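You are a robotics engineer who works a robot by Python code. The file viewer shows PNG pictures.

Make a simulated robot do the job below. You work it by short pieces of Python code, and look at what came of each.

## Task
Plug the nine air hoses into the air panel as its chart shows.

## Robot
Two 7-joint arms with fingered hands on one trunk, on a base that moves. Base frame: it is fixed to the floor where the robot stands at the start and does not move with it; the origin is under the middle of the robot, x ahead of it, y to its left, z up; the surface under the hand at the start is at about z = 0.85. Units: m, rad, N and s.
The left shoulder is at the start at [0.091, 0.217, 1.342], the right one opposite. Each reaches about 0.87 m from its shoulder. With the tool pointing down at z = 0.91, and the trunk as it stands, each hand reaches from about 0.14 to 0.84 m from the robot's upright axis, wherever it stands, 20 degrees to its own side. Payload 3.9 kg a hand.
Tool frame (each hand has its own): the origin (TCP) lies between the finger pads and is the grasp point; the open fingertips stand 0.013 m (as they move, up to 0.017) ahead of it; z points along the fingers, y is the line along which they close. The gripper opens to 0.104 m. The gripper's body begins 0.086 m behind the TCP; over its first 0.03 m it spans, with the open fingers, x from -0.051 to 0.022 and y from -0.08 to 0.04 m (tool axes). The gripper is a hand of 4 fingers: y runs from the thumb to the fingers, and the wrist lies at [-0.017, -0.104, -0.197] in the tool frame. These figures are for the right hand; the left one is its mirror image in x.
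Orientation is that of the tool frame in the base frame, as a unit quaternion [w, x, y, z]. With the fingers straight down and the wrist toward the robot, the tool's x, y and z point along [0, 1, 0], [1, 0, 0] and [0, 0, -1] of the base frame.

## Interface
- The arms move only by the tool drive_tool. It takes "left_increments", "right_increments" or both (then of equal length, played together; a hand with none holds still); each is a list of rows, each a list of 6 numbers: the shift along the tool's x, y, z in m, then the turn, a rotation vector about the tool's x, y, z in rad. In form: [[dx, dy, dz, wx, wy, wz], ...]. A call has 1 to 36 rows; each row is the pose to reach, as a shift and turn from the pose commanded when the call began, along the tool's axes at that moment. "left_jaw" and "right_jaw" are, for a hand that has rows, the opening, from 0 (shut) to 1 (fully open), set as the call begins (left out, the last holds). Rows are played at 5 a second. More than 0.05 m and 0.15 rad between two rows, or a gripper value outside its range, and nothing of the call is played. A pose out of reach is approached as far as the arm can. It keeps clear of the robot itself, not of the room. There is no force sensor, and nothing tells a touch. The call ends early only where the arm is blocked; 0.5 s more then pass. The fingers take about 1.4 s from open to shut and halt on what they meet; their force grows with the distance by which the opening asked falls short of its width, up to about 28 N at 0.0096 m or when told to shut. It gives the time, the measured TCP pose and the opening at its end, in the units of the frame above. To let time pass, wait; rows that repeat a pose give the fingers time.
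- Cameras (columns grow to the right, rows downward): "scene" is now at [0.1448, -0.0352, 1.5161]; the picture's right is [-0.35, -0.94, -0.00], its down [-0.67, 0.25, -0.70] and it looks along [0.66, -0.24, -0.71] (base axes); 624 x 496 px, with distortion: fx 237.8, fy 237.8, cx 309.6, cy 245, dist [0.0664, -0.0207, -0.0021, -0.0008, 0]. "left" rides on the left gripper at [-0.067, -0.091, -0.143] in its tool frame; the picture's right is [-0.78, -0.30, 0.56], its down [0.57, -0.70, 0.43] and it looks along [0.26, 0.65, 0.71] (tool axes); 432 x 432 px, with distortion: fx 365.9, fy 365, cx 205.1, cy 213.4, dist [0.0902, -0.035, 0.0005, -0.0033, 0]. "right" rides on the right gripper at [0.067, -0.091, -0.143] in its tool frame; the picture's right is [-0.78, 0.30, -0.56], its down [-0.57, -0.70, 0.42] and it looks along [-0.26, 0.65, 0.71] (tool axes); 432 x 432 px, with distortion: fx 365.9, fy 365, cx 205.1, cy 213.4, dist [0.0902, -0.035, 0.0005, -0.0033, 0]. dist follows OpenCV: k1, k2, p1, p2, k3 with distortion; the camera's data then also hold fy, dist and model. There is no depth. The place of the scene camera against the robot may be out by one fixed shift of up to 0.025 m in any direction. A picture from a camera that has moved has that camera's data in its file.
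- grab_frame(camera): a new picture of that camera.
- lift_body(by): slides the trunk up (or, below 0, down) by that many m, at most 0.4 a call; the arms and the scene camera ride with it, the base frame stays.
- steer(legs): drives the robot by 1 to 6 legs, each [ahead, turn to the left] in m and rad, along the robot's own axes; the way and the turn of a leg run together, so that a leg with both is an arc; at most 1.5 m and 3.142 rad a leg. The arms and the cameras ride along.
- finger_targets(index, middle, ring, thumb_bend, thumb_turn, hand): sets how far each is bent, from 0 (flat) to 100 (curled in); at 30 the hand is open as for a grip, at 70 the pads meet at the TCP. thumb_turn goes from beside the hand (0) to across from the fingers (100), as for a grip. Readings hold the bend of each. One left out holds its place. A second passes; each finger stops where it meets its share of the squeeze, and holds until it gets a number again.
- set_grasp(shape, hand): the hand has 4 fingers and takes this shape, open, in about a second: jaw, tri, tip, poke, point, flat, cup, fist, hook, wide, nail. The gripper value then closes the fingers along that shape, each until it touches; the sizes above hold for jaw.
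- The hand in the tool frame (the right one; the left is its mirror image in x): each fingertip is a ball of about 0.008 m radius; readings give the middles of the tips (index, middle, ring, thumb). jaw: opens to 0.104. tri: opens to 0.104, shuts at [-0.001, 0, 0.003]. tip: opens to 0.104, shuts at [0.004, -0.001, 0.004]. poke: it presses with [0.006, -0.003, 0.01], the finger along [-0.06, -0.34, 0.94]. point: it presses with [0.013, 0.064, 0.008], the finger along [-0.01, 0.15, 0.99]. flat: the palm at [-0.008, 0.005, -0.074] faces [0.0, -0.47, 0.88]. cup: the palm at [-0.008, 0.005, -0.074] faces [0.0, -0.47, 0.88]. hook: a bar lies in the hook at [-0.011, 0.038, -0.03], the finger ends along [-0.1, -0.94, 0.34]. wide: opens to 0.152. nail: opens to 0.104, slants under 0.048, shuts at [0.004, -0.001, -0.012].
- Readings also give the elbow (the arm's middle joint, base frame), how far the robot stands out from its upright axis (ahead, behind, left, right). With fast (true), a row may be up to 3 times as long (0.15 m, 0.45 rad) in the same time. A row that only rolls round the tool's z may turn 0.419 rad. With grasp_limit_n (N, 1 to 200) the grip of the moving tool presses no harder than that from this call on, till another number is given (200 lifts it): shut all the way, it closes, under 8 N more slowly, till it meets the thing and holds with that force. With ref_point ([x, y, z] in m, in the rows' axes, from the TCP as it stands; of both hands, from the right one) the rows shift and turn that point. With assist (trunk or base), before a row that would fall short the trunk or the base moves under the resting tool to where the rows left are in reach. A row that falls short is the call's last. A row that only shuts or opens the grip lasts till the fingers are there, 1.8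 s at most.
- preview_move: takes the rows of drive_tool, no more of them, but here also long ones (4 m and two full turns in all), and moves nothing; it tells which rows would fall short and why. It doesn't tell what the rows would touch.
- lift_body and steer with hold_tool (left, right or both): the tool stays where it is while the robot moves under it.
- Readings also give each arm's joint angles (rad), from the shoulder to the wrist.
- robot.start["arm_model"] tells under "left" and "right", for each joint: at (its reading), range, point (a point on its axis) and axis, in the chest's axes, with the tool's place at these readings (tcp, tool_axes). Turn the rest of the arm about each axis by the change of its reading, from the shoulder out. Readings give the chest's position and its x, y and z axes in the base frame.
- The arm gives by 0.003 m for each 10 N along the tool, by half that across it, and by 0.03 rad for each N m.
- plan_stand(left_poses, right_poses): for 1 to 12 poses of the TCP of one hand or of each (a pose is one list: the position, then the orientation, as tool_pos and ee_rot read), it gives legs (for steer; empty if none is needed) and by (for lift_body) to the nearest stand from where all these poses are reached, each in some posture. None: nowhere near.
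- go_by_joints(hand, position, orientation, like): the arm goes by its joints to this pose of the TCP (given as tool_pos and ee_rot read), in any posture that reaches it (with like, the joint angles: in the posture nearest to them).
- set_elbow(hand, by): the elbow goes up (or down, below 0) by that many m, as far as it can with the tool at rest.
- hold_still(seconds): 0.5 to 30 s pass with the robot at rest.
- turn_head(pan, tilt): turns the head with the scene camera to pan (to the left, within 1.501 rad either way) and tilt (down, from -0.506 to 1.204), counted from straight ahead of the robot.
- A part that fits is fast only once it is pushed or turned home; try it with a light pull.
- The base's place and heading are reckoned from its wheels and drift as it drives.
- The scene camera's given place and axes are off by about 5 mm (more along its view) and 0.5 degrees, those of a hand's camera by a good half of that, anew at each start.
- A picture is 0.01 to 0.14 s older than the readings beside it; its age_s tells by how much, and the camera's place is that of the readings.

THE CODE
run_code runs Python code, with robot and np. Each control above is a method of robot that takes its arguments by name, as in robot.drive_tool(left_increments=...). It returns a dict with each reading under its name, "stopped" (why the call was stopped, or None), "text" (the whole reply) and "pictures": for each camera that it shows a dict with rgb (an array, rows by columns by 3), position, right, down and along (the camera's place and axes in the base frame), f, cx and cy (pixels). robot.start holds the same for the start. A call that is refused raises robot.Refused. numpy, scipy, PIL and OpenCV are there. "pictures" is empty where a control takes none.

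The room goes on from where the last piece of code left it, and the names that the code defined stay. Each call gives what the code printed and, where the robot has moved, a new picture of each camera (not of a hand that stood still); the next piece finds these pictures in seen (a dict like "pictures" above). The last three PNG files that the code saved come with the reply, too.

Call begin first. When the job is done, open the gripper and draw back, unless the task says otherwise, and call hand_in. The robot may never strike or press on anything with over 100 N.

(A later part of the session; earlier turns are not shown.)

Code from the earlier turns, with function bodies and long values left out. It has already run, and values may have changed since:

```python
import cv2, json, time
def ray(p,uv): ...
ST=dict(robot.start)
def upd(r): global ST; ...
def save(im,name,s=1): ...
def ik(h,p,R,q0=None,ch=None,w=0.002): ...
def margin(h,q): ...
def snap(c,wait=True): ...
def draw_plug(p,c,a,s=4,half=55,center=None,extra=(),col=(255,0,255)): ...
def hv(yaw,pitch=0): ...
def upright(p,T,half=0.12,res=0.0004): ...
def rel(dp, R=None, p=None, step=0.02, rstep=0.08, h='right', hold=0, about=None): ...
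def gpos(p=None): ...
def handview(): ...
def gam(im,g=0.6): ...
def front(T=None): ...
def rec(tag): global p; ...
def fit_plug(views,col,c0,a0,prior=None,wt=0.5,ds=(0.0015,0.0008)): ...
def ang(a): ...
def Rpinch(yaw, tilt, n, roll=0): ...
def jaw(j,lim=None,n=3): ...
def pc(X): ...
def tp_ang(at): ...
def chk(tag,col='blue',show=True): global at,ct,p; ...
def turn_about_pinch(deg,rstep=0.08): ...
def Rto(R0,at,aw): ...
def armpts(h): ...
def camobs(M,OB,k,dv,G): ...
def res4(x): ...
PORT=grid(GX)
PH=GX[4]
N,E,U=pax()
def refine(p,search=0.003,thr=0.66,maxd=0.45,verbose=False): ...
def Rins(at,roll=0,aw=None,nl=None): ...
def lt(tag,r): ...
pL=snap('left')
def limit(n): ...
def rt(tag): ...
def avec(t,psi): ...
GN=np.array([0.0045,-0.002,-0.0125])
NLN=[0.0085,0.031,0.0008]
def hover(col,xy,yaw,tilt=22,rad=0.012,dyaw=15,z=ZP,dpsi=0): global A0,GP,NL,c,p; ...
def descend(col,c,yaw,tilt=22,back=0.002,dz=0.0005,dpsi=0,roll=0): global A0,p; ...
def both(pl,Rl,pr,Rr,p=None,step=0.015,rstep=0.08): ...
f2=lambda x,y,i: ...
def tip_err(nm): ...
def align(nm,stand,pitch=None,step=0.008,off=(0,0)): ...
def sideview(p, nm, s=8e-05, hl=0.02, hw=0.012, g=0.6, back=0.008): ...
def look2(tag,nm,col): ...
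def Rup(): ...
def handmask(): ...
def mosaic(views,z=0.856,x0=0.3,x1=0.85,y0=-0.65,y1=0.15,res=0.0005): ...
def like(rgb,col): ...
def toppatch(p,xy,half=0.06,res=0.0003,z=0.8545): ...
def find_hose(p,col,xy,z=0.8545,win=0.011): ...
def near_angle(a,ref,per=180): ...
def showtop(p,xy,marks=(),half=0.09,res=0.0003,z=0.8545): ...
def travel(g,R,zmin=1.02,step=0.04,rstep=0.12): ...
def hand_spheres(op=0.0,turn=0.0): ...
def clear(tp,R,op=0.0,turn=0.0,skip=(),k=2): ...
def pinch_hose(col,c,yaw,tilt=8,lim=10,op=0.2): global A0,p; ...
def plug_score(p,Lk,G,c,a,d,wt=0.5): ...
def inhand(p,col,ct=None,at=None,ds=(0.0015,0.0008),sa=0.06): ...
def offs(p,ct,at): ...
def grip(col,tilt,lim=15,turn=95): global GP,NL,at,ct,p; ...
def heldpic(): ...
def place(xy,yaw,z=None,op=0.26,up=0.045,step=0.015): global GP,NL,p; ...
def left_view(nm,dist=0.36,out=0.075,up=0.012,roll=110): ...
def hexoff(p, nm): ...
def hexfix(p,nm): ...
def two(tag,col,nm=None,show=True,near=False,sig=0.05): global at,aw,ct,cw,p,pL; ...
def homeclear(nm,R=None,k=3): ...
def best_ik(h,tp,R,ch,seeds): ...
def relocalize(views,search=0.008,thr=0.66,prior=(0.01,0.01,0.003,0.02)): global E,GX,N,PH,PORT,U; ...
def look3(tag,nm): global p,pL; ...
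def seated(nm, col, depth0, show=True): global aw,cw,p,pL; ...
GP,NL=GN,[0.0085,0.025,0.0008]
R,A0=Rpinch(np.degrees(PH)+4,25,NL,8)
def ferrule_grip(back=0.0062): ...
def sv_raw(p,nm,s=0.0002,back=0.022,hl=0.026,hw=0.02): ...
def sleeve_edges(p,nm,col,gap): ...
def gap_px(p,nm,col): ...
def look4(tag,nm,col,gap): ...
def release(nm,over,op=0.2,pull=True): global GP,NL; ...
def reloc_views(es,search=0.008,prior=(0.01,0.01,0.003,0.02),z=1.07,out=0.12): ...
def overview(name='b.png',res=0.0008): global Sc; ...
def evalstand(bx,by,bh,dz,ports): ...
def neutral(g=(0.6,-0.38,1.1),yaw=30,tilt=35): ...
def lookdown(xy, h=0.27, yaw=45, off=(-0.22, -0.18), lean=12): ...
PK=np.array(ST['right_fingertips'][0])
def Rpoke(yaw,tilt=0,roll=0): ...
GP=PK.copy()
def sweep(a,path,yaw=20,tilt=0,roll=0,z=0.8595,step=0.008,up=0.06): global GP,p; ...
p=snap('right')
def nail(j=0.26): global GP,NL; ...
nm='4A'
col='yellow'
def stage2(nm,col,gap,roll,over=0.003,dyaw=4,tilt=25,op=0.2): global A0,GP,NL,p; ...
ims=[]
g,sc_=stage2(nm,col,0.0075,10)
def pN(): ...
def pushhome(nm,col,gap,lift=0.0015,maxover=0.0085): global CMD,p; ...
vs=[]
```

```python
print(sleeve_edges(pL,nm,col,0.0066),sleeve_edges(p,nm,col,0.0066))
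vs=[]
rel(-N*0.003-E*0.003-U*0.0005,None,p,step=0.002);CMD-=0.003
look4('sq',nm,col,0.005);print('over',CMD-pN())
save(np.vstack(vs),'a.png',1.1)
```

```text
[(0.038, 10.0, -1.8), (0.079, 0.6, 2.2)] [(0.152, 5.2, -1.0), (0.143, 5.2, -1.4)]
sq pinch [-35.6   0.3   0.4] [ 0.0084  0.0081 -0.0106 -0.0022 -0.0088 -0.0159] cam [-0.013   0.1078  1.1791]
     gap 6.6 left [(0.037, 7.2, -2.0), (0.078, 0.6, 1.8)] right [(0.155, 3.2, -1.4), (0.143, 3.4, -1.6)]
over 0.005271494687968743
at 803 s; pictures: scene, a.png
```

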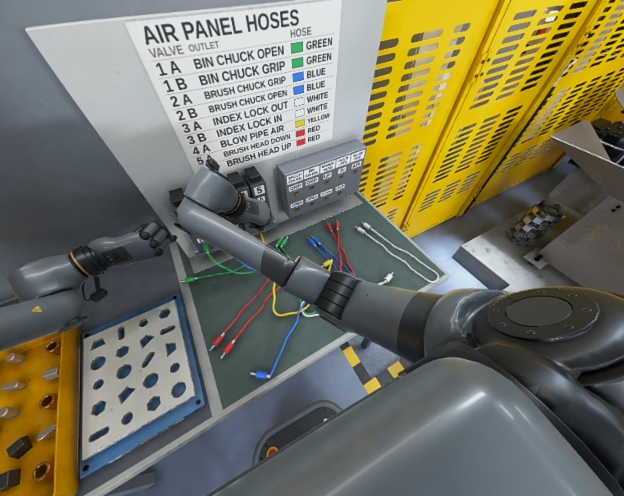

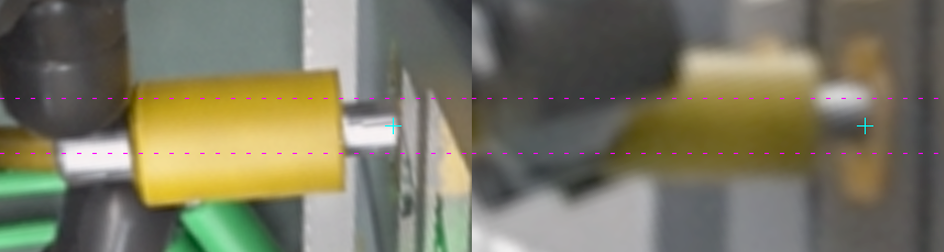

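```python
def slant(nm,col,gap):
    eL=sleeve_edges(pL,nm,col,gap);eR=sleeve_edges(p,nm,col,gap)
    sR=(eR[0][0]*eR[0][1]+eR[1][0]*eR[1][1])/(eR[0][0]+eR[1][0]+1e-6);sL=eL[1][1]
    wR=sv_raw(p,nm)[3];wL=sv_raw(pL,nm)[3]
    a=np.linalg.solve([[wR@E,wR[2]],[wL@E,wL[2]]],[-sR,-sL])
    return a,eL[1],eR   # tip's lean to +E and +U in deg
def servo(nm,col,gap,n=6,want=0.0065,gain=1.0):
    global CMD
    for i in range(n):
        g=gap_px(p,nm,col);g=gap if g is None else max(g,0)/1e3
        a,eL,eR=slant(nm,col,g);over=CMD-pN()
        print('  gap %.1f over %.1f lean'%(g*1e3,over*1e3),a.round(1),eL,eR)
        if g<0.0012 and over>0.005: break
        lat=np.clip(np.radians(a)*0.04*gain,-0.003,0.003)*(np.abs(a)>1.0)
        if g<0.0015: lat*=0
        st=np.clip((want if np.abs(a).max()<3 else 0.0045)-over+(0.001 if g>0.003 else 0),-0.002,0.004)
        rel(N*st+E*lat[0]+U*lat[1],None,p,step=0.0025);CMD+=st
        look3('s',nm)
    return CMD-pN()
vs=[]
over=servo(nm,col,0.0066,5)
save(np.vstack(vs[-4:]),'a.png',1.1)
```

```text
gap 6.6 over 5.3 lean [-3.8 -0.8] (0.078, -0.9, 1.8) [(0.154, 3.7, -1.4), (0.143, 4.0, -1.8)]
s pinch [-34.1  -1.6   1.1] [ 0.0084  0.0081 -0.0106 -0.0013 -0.0091 -0.0147] cam [-0.0112  0.1062  1.1799]
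  gap 4.4 over 4.0 lean [-1.7  1.8] (0.079, 1.7, 1.4) [(0.156, 1.4, -0.8), (0.146, 0.9, -1.0)]
s pinch [-30.8  -3.5   1.2] [ 0.0081  0.0088 -0.0111 -0.0008 -0.0089 -0.0159] cam [-0.0079  0.1043  1.1799]
  gap 0.0 over 4.1 lean [-1.4  1.7] (0.081, 1.7, 1.8) [(0.154, 0.6, 0.6), (0.138, 1.1, 0.4)]
s pinch [-30.   -3.8   0.4] [ 0.0081  0.0088 -0.0111 -0.0008 -0.0089 -0.0159] cam [-0.007   0.1039  1.179 ]
  gap 0.0 over 5.7 lean [-1.9  2.1] (0.081, 2.0, 0.6) [(0.155, 0.6, 1.0), (0.142, 2.0, 1.0)]
at 807 s; pictures: scene, right, a.png
```

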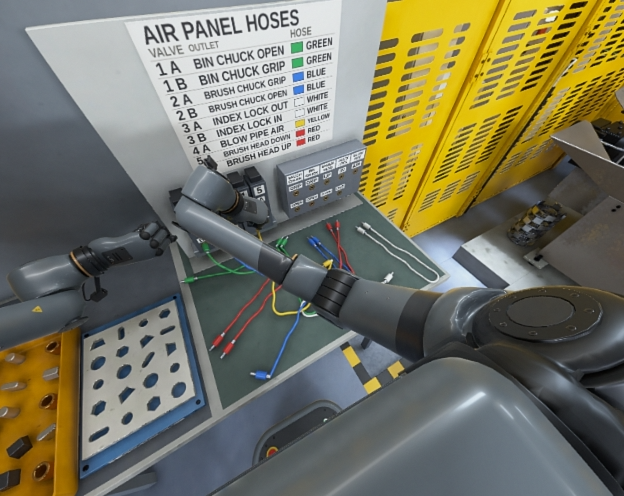

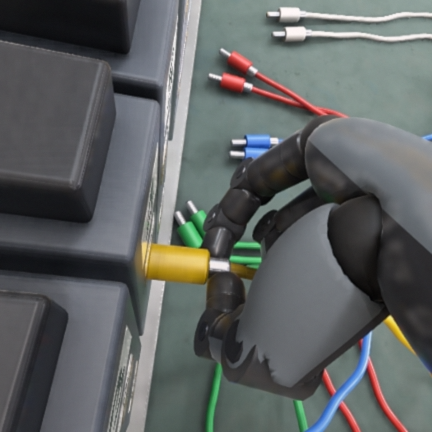

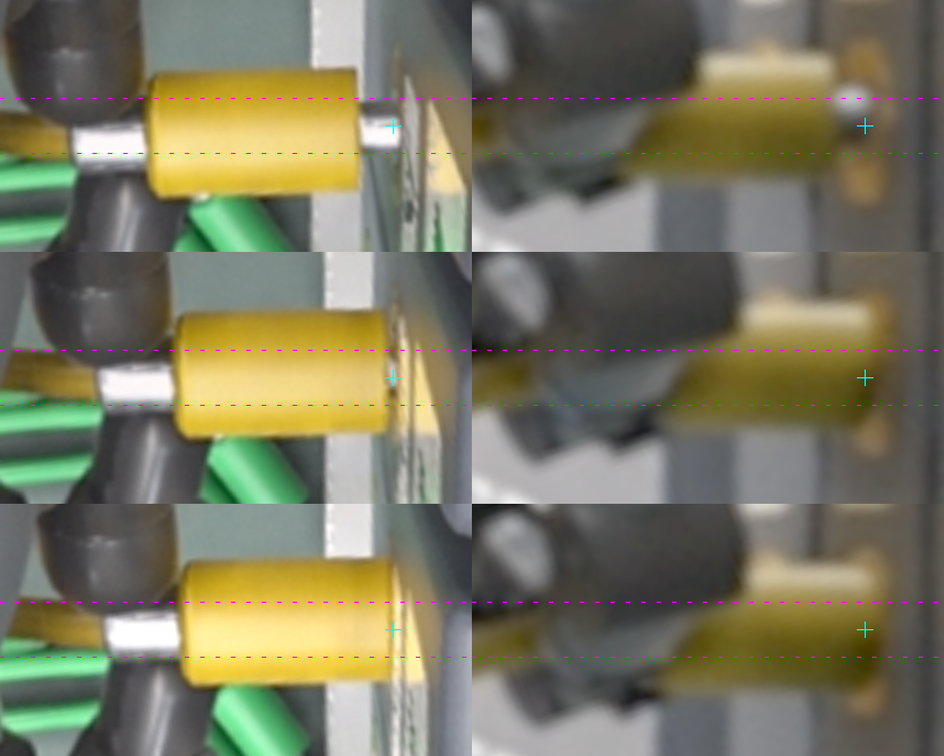

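```python
def finish(nm,final=0.008):
    global CMD
    st=max(final-(CMD-pN()),0.0005);rel(N*st,None,p,step=0.002);CMD+=st;look3('final',nm)
    release(nm,CMD-pN());look3('free',nm)
vs=[]
finish(nm)
save(np.vstack(vs),'a.png',1.1)
rel(-N*0.08+U*0.03);neutral()
overview()
```

```text
final pinch [-29.5  -3.8   1. ] [ 0.0081  0.0088 -0.0111 -0.0008 -0.0089 -0.0159] cam [-0.0063  0.1041  1.1796]
pull pinch [-30.6  -4.9   1.4] [ 0.0078  0.009  -0.0099 -0.0001 -0.0081 -0.0144] cam [-0.0081  0.1025  1.18  ]
free pinch [-68.8  -2.8  55.4] [ 0.0093  0.02   -0.0125  0.0005 -0.022  -0.0132] cam [-0.0475  0.1042  1.2341]
ik [-0.07  0.54 -0.03  2.27  0.18 -1.34  1.38] 0.0
[-0.075, 0.553, -0.04, 2.274, 0.182, -1.333, 1.396] [0.136, -0.3421, 1.0763]
at 820 s; pictures: scene, right, a.png, b.png
```

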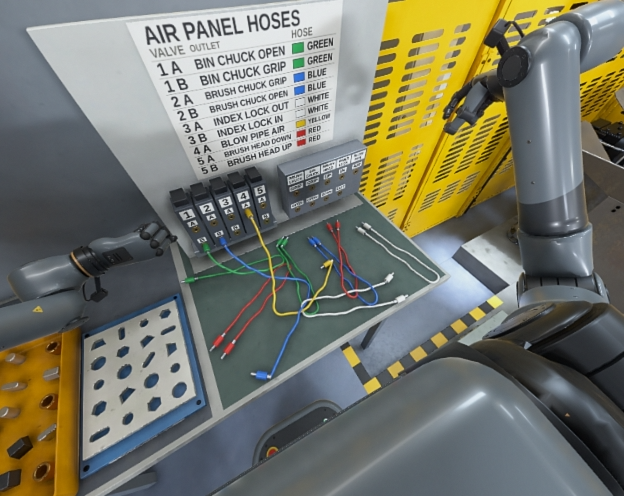

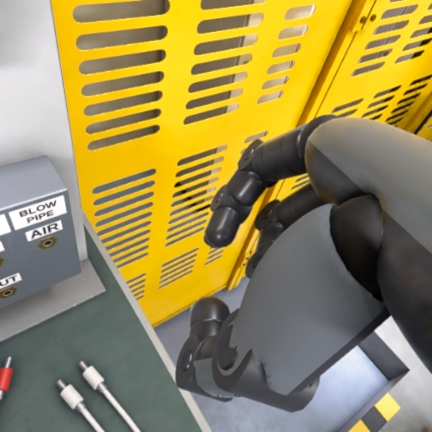

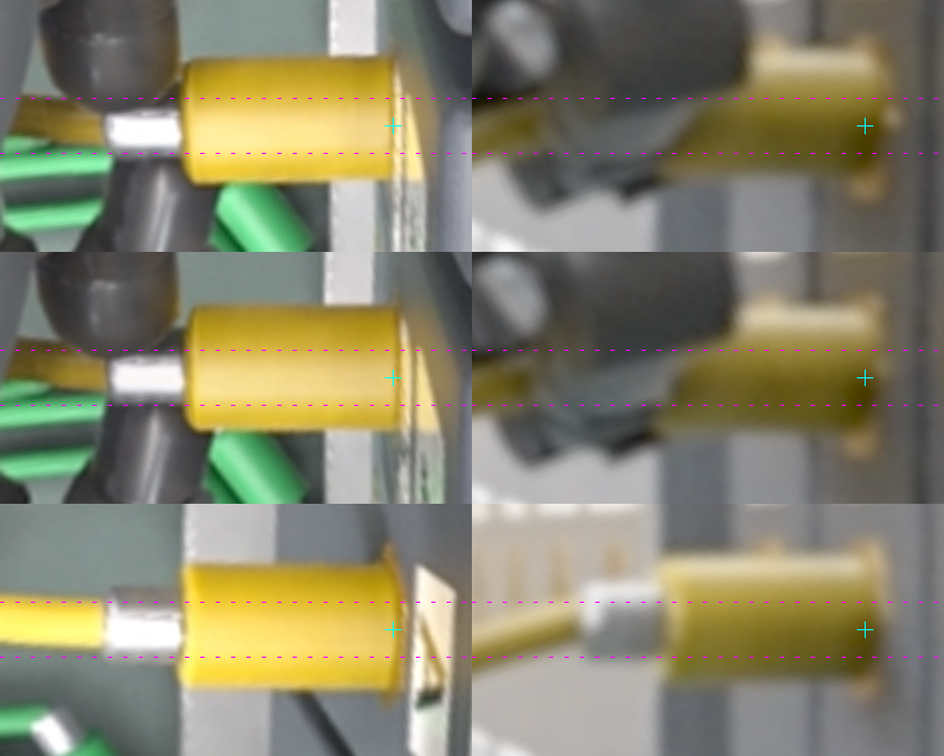

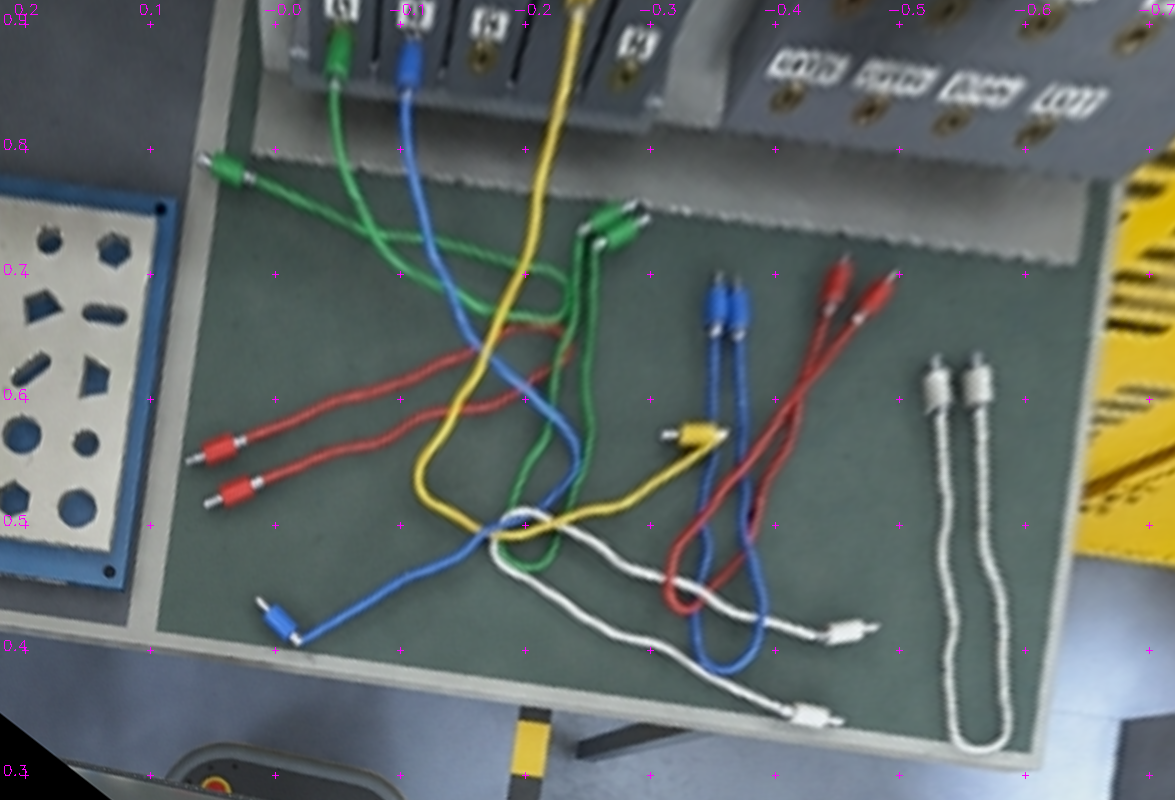

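```python
neutral()
GP,NL=GN,NLN
for yaw in(-50,-40,-30,-20):
  for tilt in(8,18):
    R,_=Rpinch(yaw,tilt,NL);g=np.array([0.535,-0.312,0.859]);q,e=ik('right',g-R@GP,R,q0=np.array(ST['right_joint angles']))
    print(yaw,tilt,np.round(q,2),round(e,4),np.round(margin('right',q),2))
p=lookdown((0.56,-0.32),h=0.24,yaw=20)
save(showtop(p,(0.57,-0.32),half=0.11,res=0.0003),'b.png')
```

```text
ik [-0.07  0.54 -0.04  2.27  0.18 -1.33  1.38] 0.0
[-0.077, 0.553, -0.042, 2.274, 0.18, -1.332, 1.4] [0.1344, -0.3435, 1.0742]
-50 8 [ 0.28 -0.26  0.09  1.26 -0.72 -1.98  2.54] 0.0 0.03
-50 18 [ 0.18 -0.23 -0.05  1.33 -0.75 -1.91  2.68] 0.0 0.1
-40 8 [ 0.2  -0.21 -0.02  1.34 -0.71 -1.94  2.42] 0.0 0.06
-40 18 [ 0.1  -0.18 -0.14  1.41 -0.74 -1.85  2.56] 0.0 0.16
-30 8 [ 0.13 -0.17 -0.12  1.41 -0.71 -1.89  2.3 ] 0.0 0.12
-30 18 [ 0.02 -0.13 -0.22  1.49 -0.73 -1.79  2.44] 0.0 0.22
-20 8 [ 0.06 -0.11 -0.2   1.48 -0.69 -1.83  2.18] 0.0 0.18
-20 18 [-0.04 -0.07 -0.28  1.57 -0.71 -1.71  2.32] 0.0 0.3
at 827 s; pictures: scene, right, b.png
```

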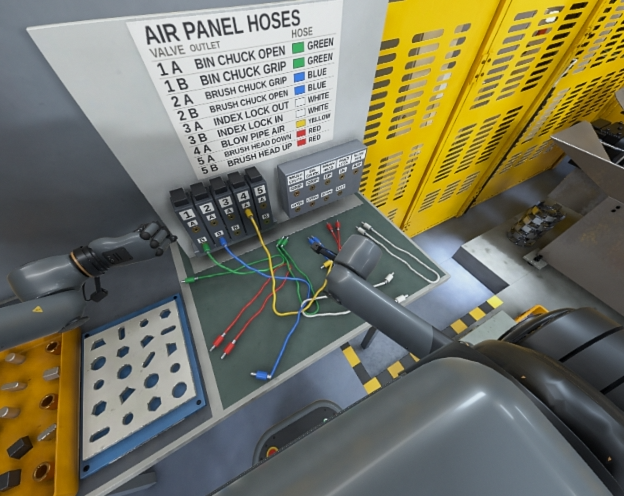

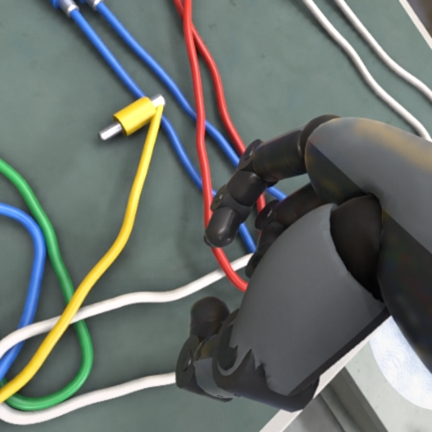

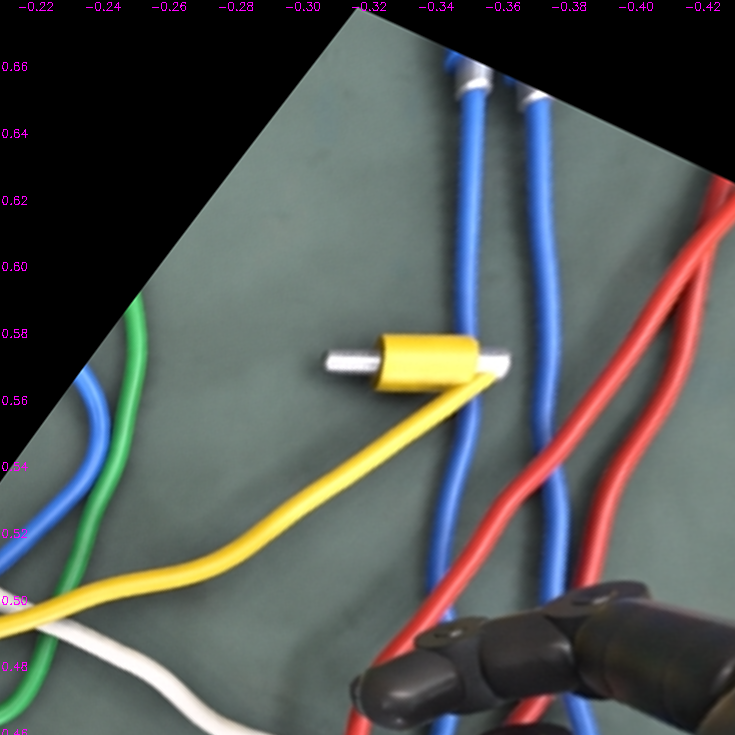

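```python
c,hy=find_hose(p,'yellow',np.array([0.528,-0.298]));print(c,hy)
R,_=Rpinch(-42,12,NL)
travel([c[0],c[1],0.91],R,zmin=0.98);p=snap('right')
im=pinch_hose('yellow',c,-42,tilt=12,lim=12)
rel([0,0,0.06],step=0.015);p=snap('right')
save(np.hstack([im,cv2.resize(p['rgb'],(360,360))]),'a.png')
```

```text
[ 0.5275 -0.2983  0.8545] 126.18389910567385
travel short [-0.0227  0.0046  0.069 ] e shoulder); short by 0.012 m and 0.105 rad)
right joints allow a turn about the tool's z of: [0.0, -2.269]
trunk travel left (down, up): [-0.774, 0.166]
robot x, y, heading: [0.1379, 0.044, -0.206]
stands out: [0.635, 0.235, 0.507, 0.523]
chest position: [0.1362, 0.0411, 1.3192]
chest axes: [[0.9789, -0.2042, -0.0003], [0.2042, 0.9789, 0.0], [0.0002, -0.0001, 1.0]]
head pan, tilt: [-0.449, 0.901]
clear [(113.7, 'wrist2', '4A'), (128.7, 'cam', 'outlets')]
[-0.0013  0.0003  0.0017]
0.0002 [ 0.008   0.006  -0.0121  0.0003 -0.0101 -0.013 ]
at 845 s; pictures: scene, right, a.png
```

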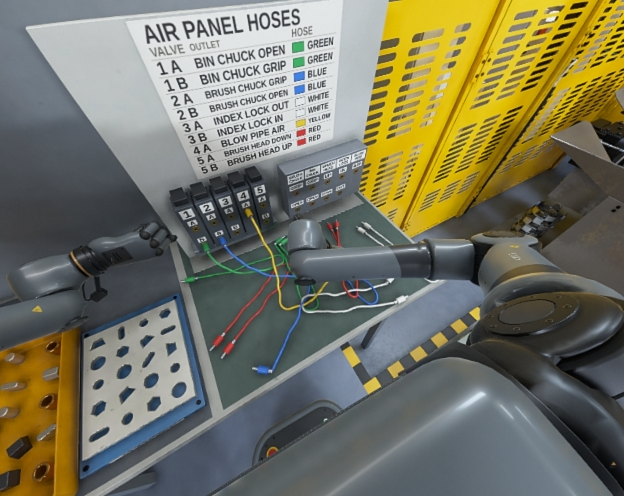

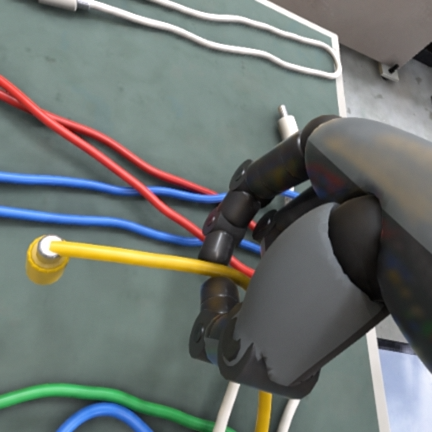

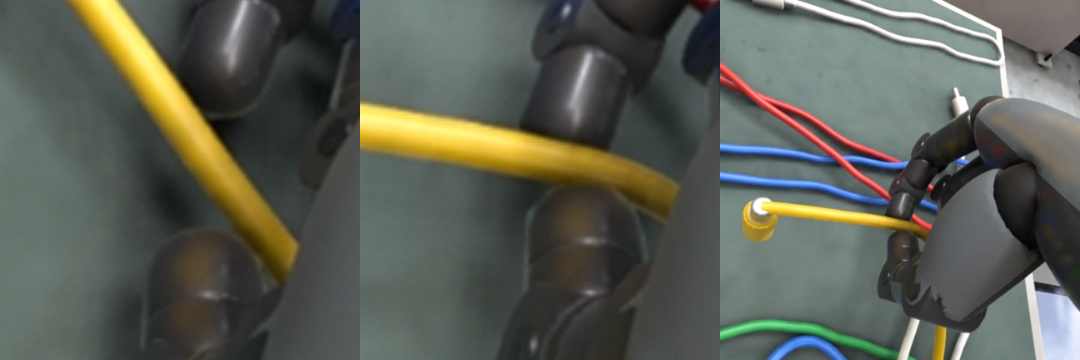

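```python
print(ST['right_joint angles'],ST['right_elbow'],gpos(p),ang(p['tR']@A0))
def onsphere(p,uv,c,r):
    d=ray(p,uv);d=d/np.linalg.norm(d);o=p['position']-c;b=o@d;D=b*b-(o@o-r*r)
    return [p['position']+d*(-b+s*np.sqrt(max(D,0))) for s in(-1,1)]
for X in onsphere(p,(50,244),gpos(p),0.072): print(X,ang((X-gpos(p))/0.072))
```

```text
[0.471, 0.972, -1.009, 2.101, 0.686, -1.923, 2.974] [0.247, -0.4267, 1.1709] [ 0.5262 -0.2985  0.9332] [-10.9  -2.7]
[ 0.5946 -0.2996  0.9557] [-0.9 18.2]
[ 0.5938 -0.3135  0.9137] [-12.6 -15.8]
at 845 s; pictures: none, as the robot has not moved
```

```python
R,_=Rpinch(-5,10,NL)
rel([0.07,-0.008,-0.03],R,p,about=GP,step=0.012);p=snap('right');i1=p['rgb'];print(gpos(p),ST['right_joint angles'])
rel([0,0,-0.02],step=0.007);p=snap('right');i2=p['rgb']
rel([-0.02,0,-0.008],step=0.006);rel([-0.025,0,-0.013],step=0.006);p=snap('right');i3=p['rgb'];print(gpos(p))
save(np.hstack([i1,i2,i3]),'a.png')
```

```text
[ 0.5963 -0.3054  0.9044] [0.649, 0.806, -1.168, 1.77, 0.578, -1.862, 2.84]
[ 0.5516 -0.3059  0.8622]
at 854 s; pictures: scene, right, a.png
```

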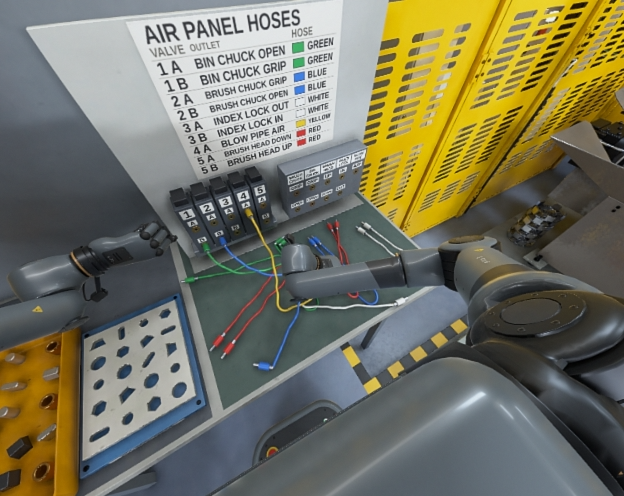

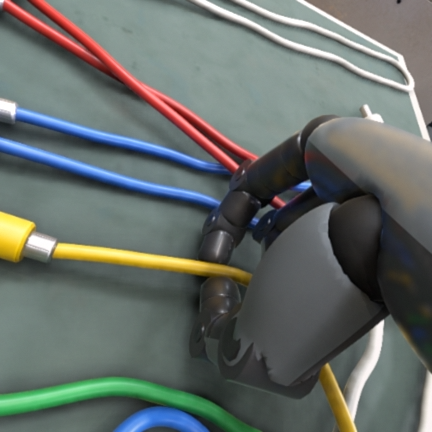

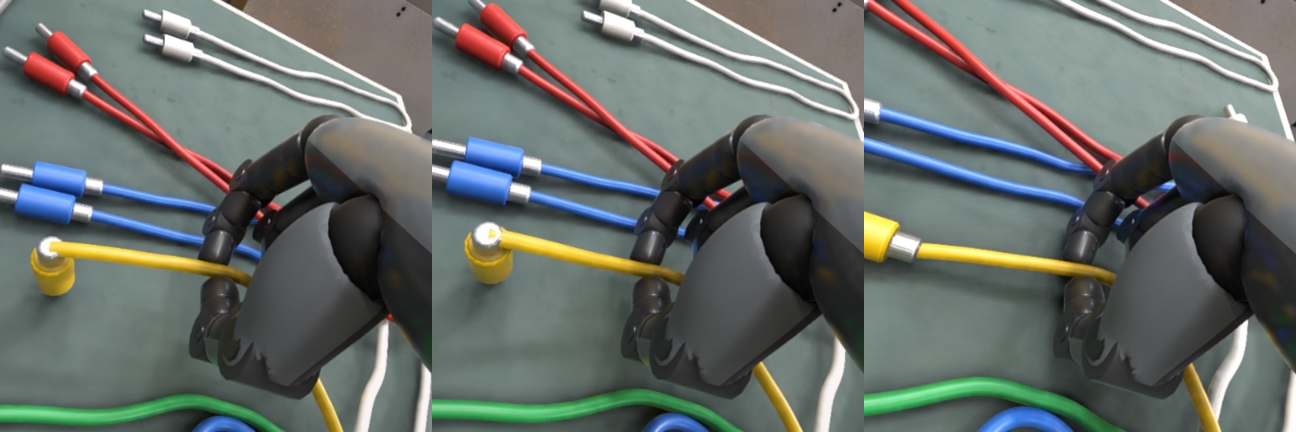

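```python
jaw(0.26,200);rel([0,0,0.12],step=0.03)
neutral((0.58,-0.32,1.03),10,25)
c,yaw,sc_=hover('yellow',(0.645,-0.305),0,21,rad=0.018,dyaw=22)
save(np.hstack([p['rgb'],cv2.resize(draw_plug(p,c,hv(yaw)),(432,432))]),'a.png',1.2)
```

```text
ik [-0.07  0.13 -0.29  2.14 -0.51 -1.56  1.52] 0.0
[-0.056, 0.283, -0.347, 2.154, -0.41, -1.609, 1.644] [0.1552, -0.2623, 1.0378]
hover [ 0.6286 -0.3208  0.859 ] -12.4 0.11 [0.136, 0.225, -0.49, 1.635, -0.407, -1.684, 2.225]
at 862 s; pictures: scene, right, a.png
```

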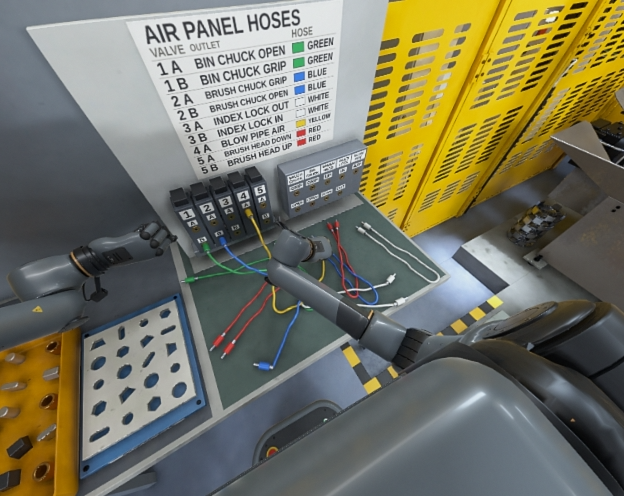

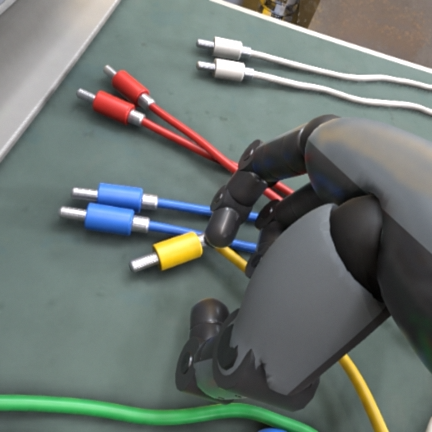

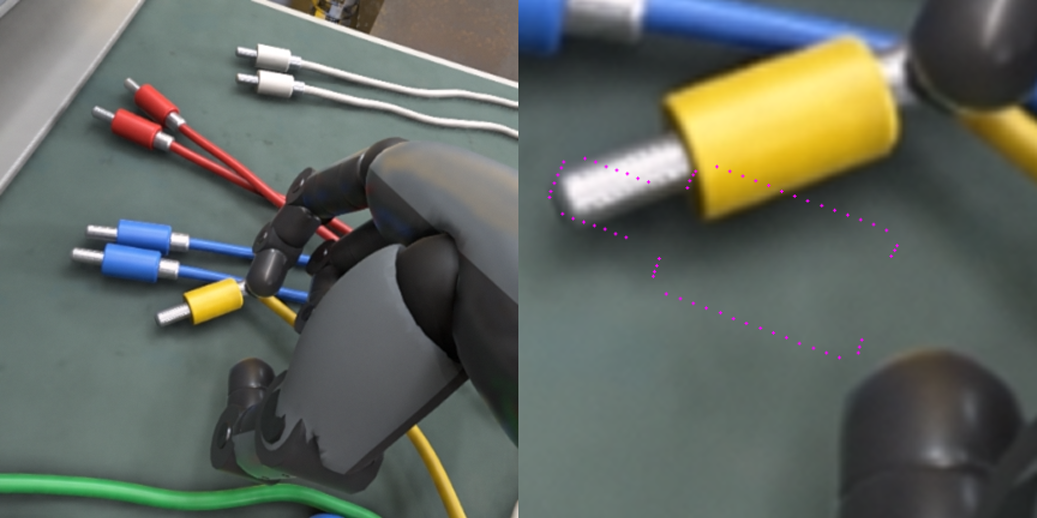

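```python
p=lookdown((0.55,-0.27),h=0.3,yaw=30)
save(showtop(p,(0.56,-0.25),half=0.16,res=0.0004),'b.png')
```

```text
at 866 s; pictures: scene, right, b.png
```

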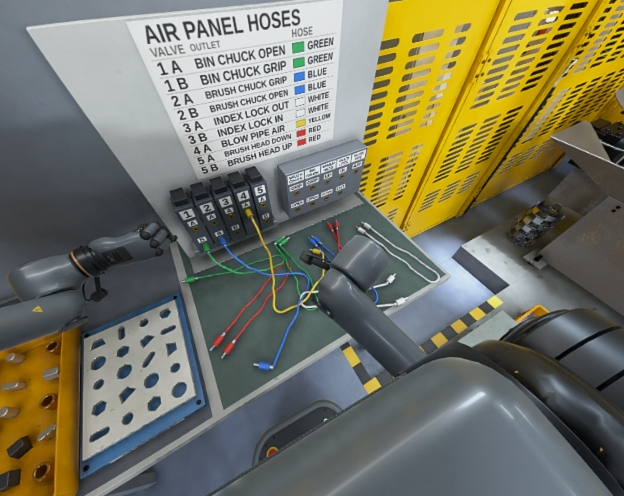

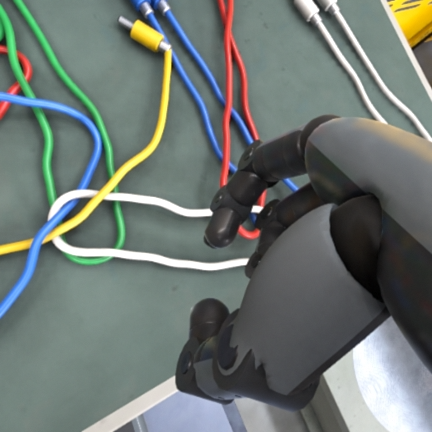

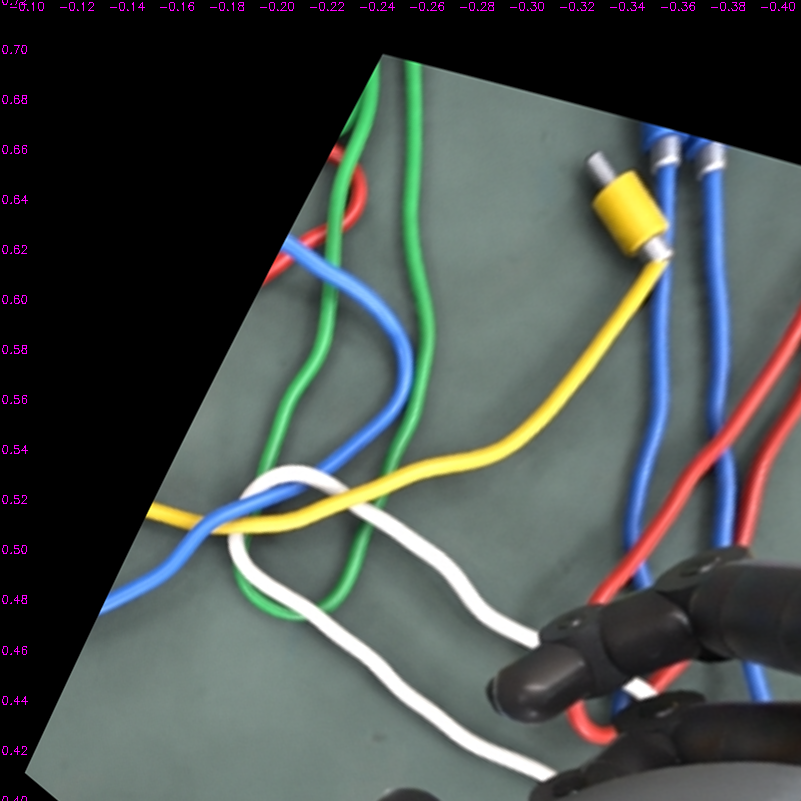

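```python
p=lookdown((0.68,-0.28),h=0.27,yaw=0,off=(-0.25,-0.15))
if p is not None:
    save(showtop(p,(0.67,-0.28),half=0.12,res=0.0003),'b.png')
```

```text
at 871 s; pictures: scene, right, b.png
```

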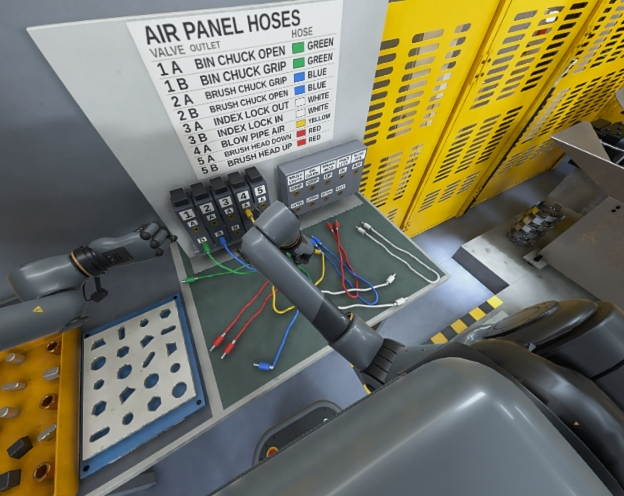

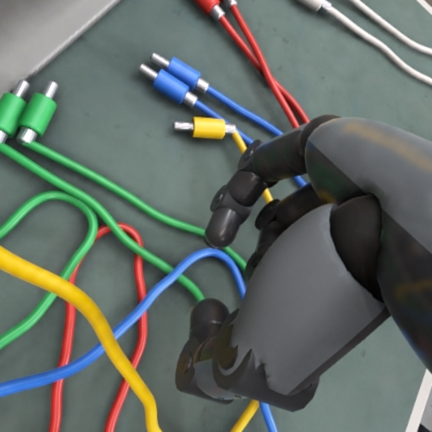

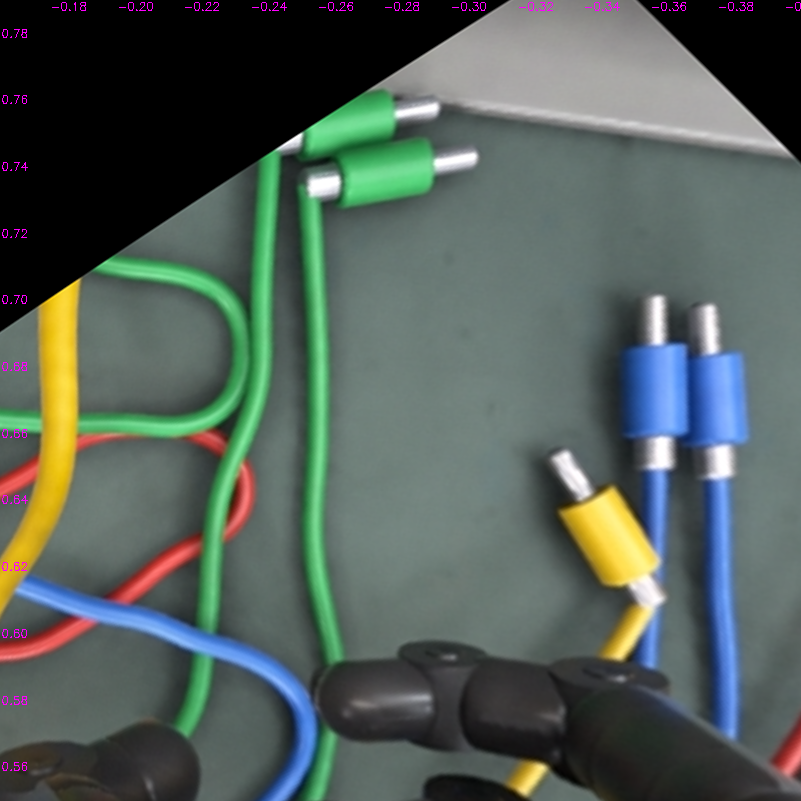

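```python
def poke():
    global GP
    upd(robot.set_grasp(shape='poke',hand='right'));GP=PK.copy()
PK=np.array([0.006,-0.0115,-0.002])
poke()
im=sweep((0.595,-0.312),[(0.535,-0.328)],up=0.04)
im2=sweep((0.618,-0.239),[(0.612,-0.288)],up=0.06)
save(np.vstack([im,im2]),'a.png')
rel([-0.03,0,0.06]);nail()
p=lookdown((0.66,-0.29),h=0.27,yaw=0,off=(-0.25,-0.15))
save(showtop(p,(0.66,-0.29),half=0.12,res=0.0003),'b.png')
```

```text
down [ 0.5958 -0.312   0.8599] [ 0.0059 -0.0093 -0.0006]
end [ 0.5349 -0.33    0.8601] [ 0.0061 -0.0091 -0.0011]
down [ 0.6181 -0.2384  0.8604] [ 0.0061 -0.0091 -0.0011]
end [ 0.6118 -0.2879  0.8613] [0.0074 0.0101 0.0055]
at 899 s; pictures: scene, right, a.png, b.png
```

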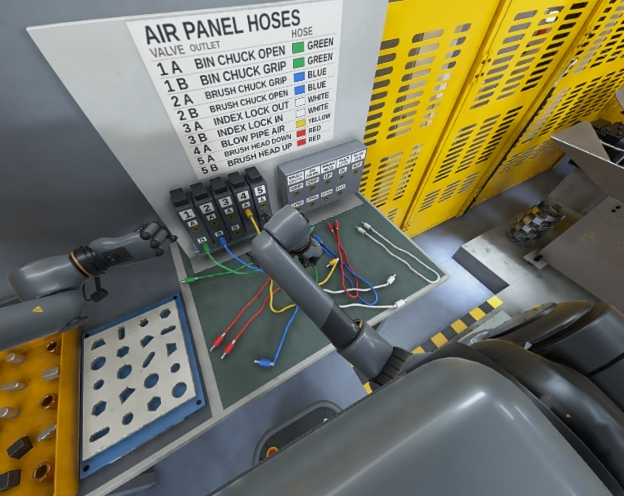

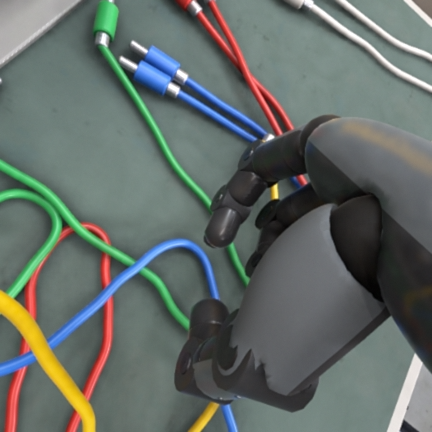

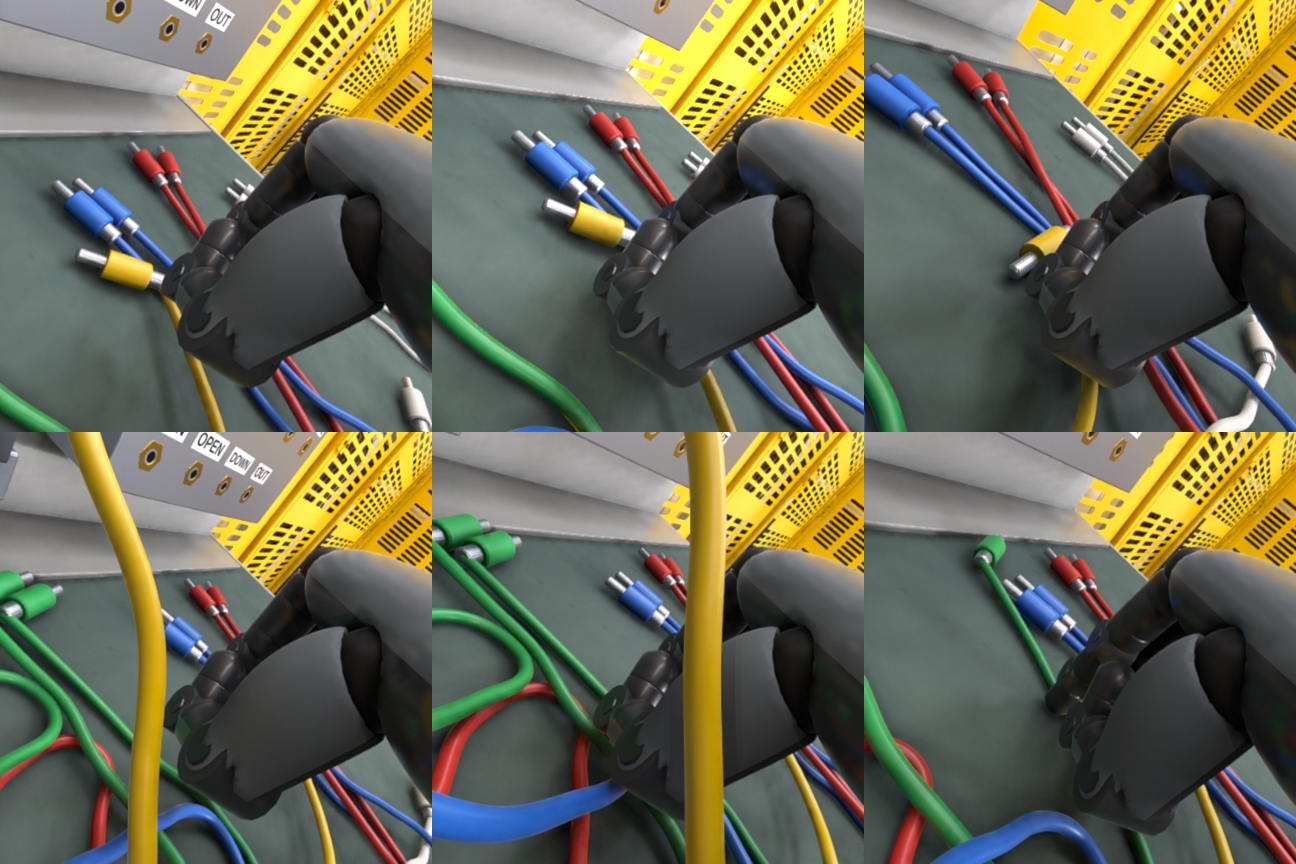

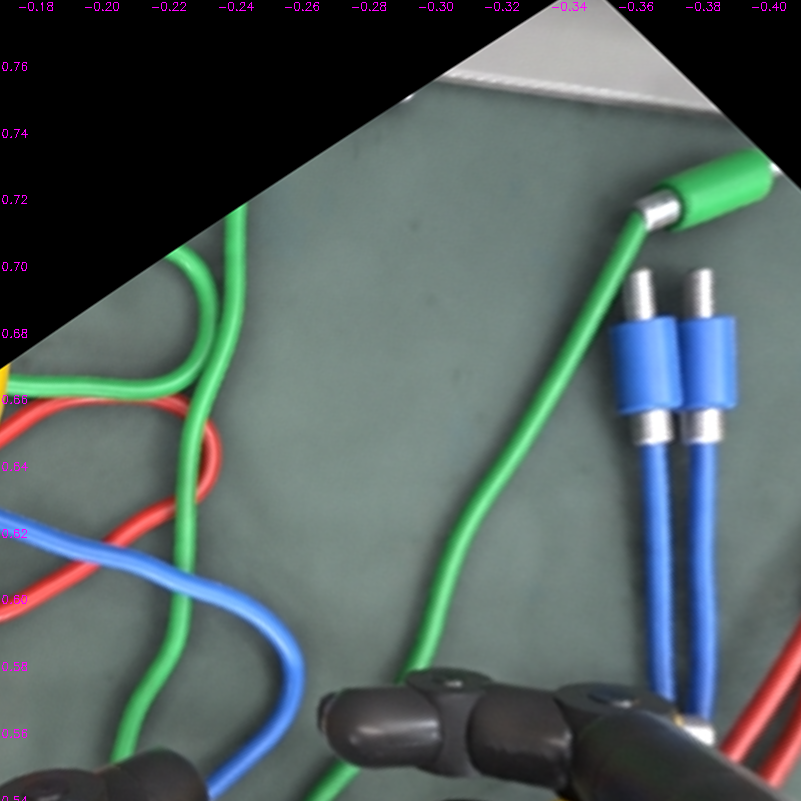

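```python
c,hy=find_hose(p,'green',np.array([0.632,-0.312]));print(c,hy)
R,_=Rpinch(-18,14,NL)
travel([c[0],c[1],0.91],R,zmin=0.98);p=snap('right')
im=pinch_hose('green',c,-18,tilt=14,lim=12)
R,_=Rpinch(-5,12,NL)
rel([-0.015,0.02,-0.004],R,p,about=GP,step=0.008)
rel([-0.055,0.005,0],step=0.008);p=snap('right');print(gpos(p),ST['right_joint angles'])
save(np.hstack([im,cv2.resize(p['rgb'],(360,360))]),'a.png')
```

```text
[ 0.6303 -0.3145  0.8545] 147.5062659215438
clear [(50.1, 'cam', 'valves'), (54.8, 'cam', '4A')]
[-0.0002 -0.0002 -0.0002]
0.0 [ 0.0075  0.0042 -0.0108  0.0005 -0.0118 -0.0129]
[ 0.5609 -0.2898  0.8693] [0.035, 0.063, -0.422, 1.588, -0.555, -1.773, 2.157]
at 914 s; pictures: scene, right, a.png
```

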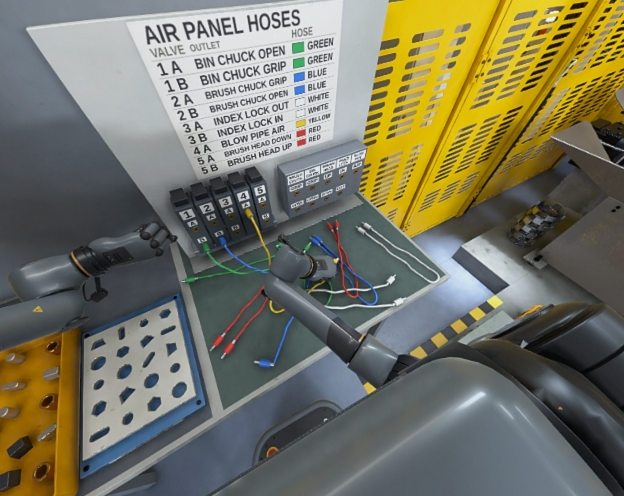

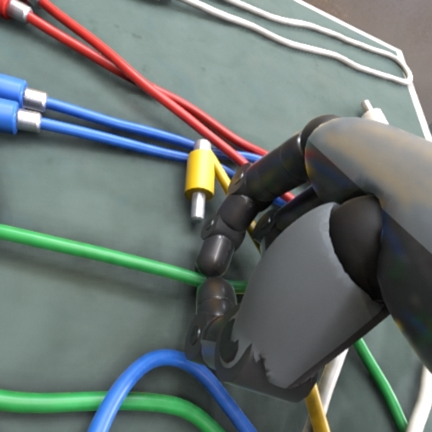

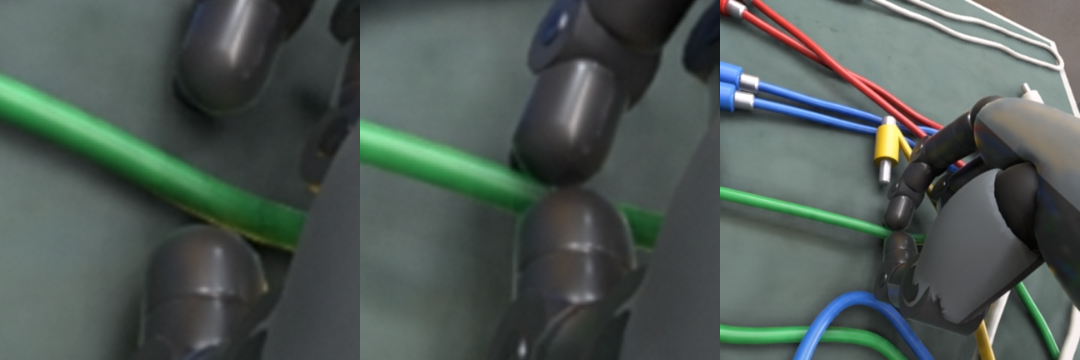

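```python
rel([0,0,-0.007],step=0.005);jaw(0.26,200);rel([0,0,0.06],step=0.02)
p=lookdown((0.62,-0.29),h=0.30,yaw=10,off=(-0.25,-0.1))
save(showtop(p,(0.62,-0.29),half=0.16,res=0.0004),'b.png')
```

```text
at 921 s; pictures: scene, right, b.png
```

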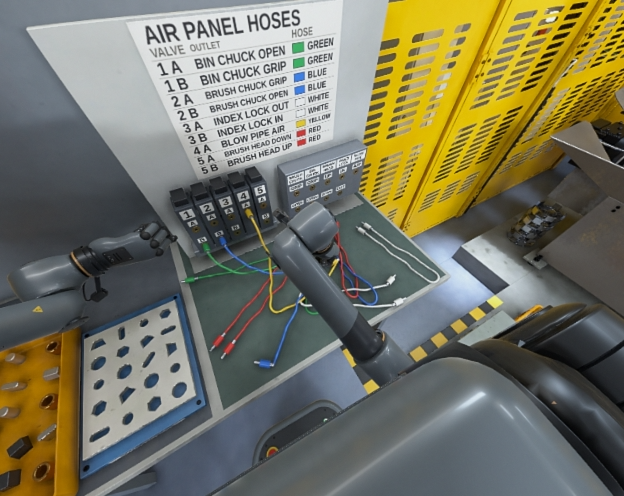

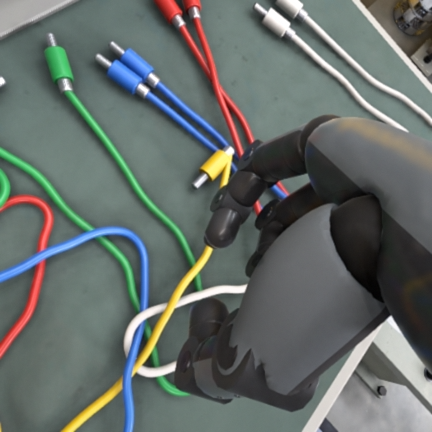

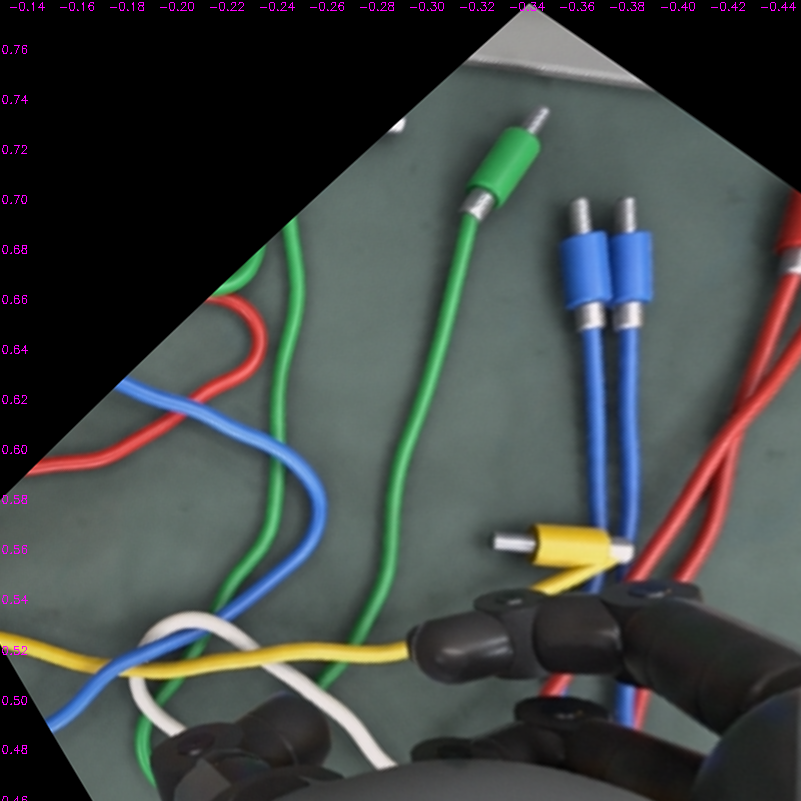

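```python
p=lookdown((0.47,-0.23),h=0.26,yaw=40,off=(-0.25,-0.1))
save(showtop(p,(0.47,-0.25),half=0.12,res=0.0003),'b.png')
```

```text
at 925 s; pictures: scene, right, b.png
```

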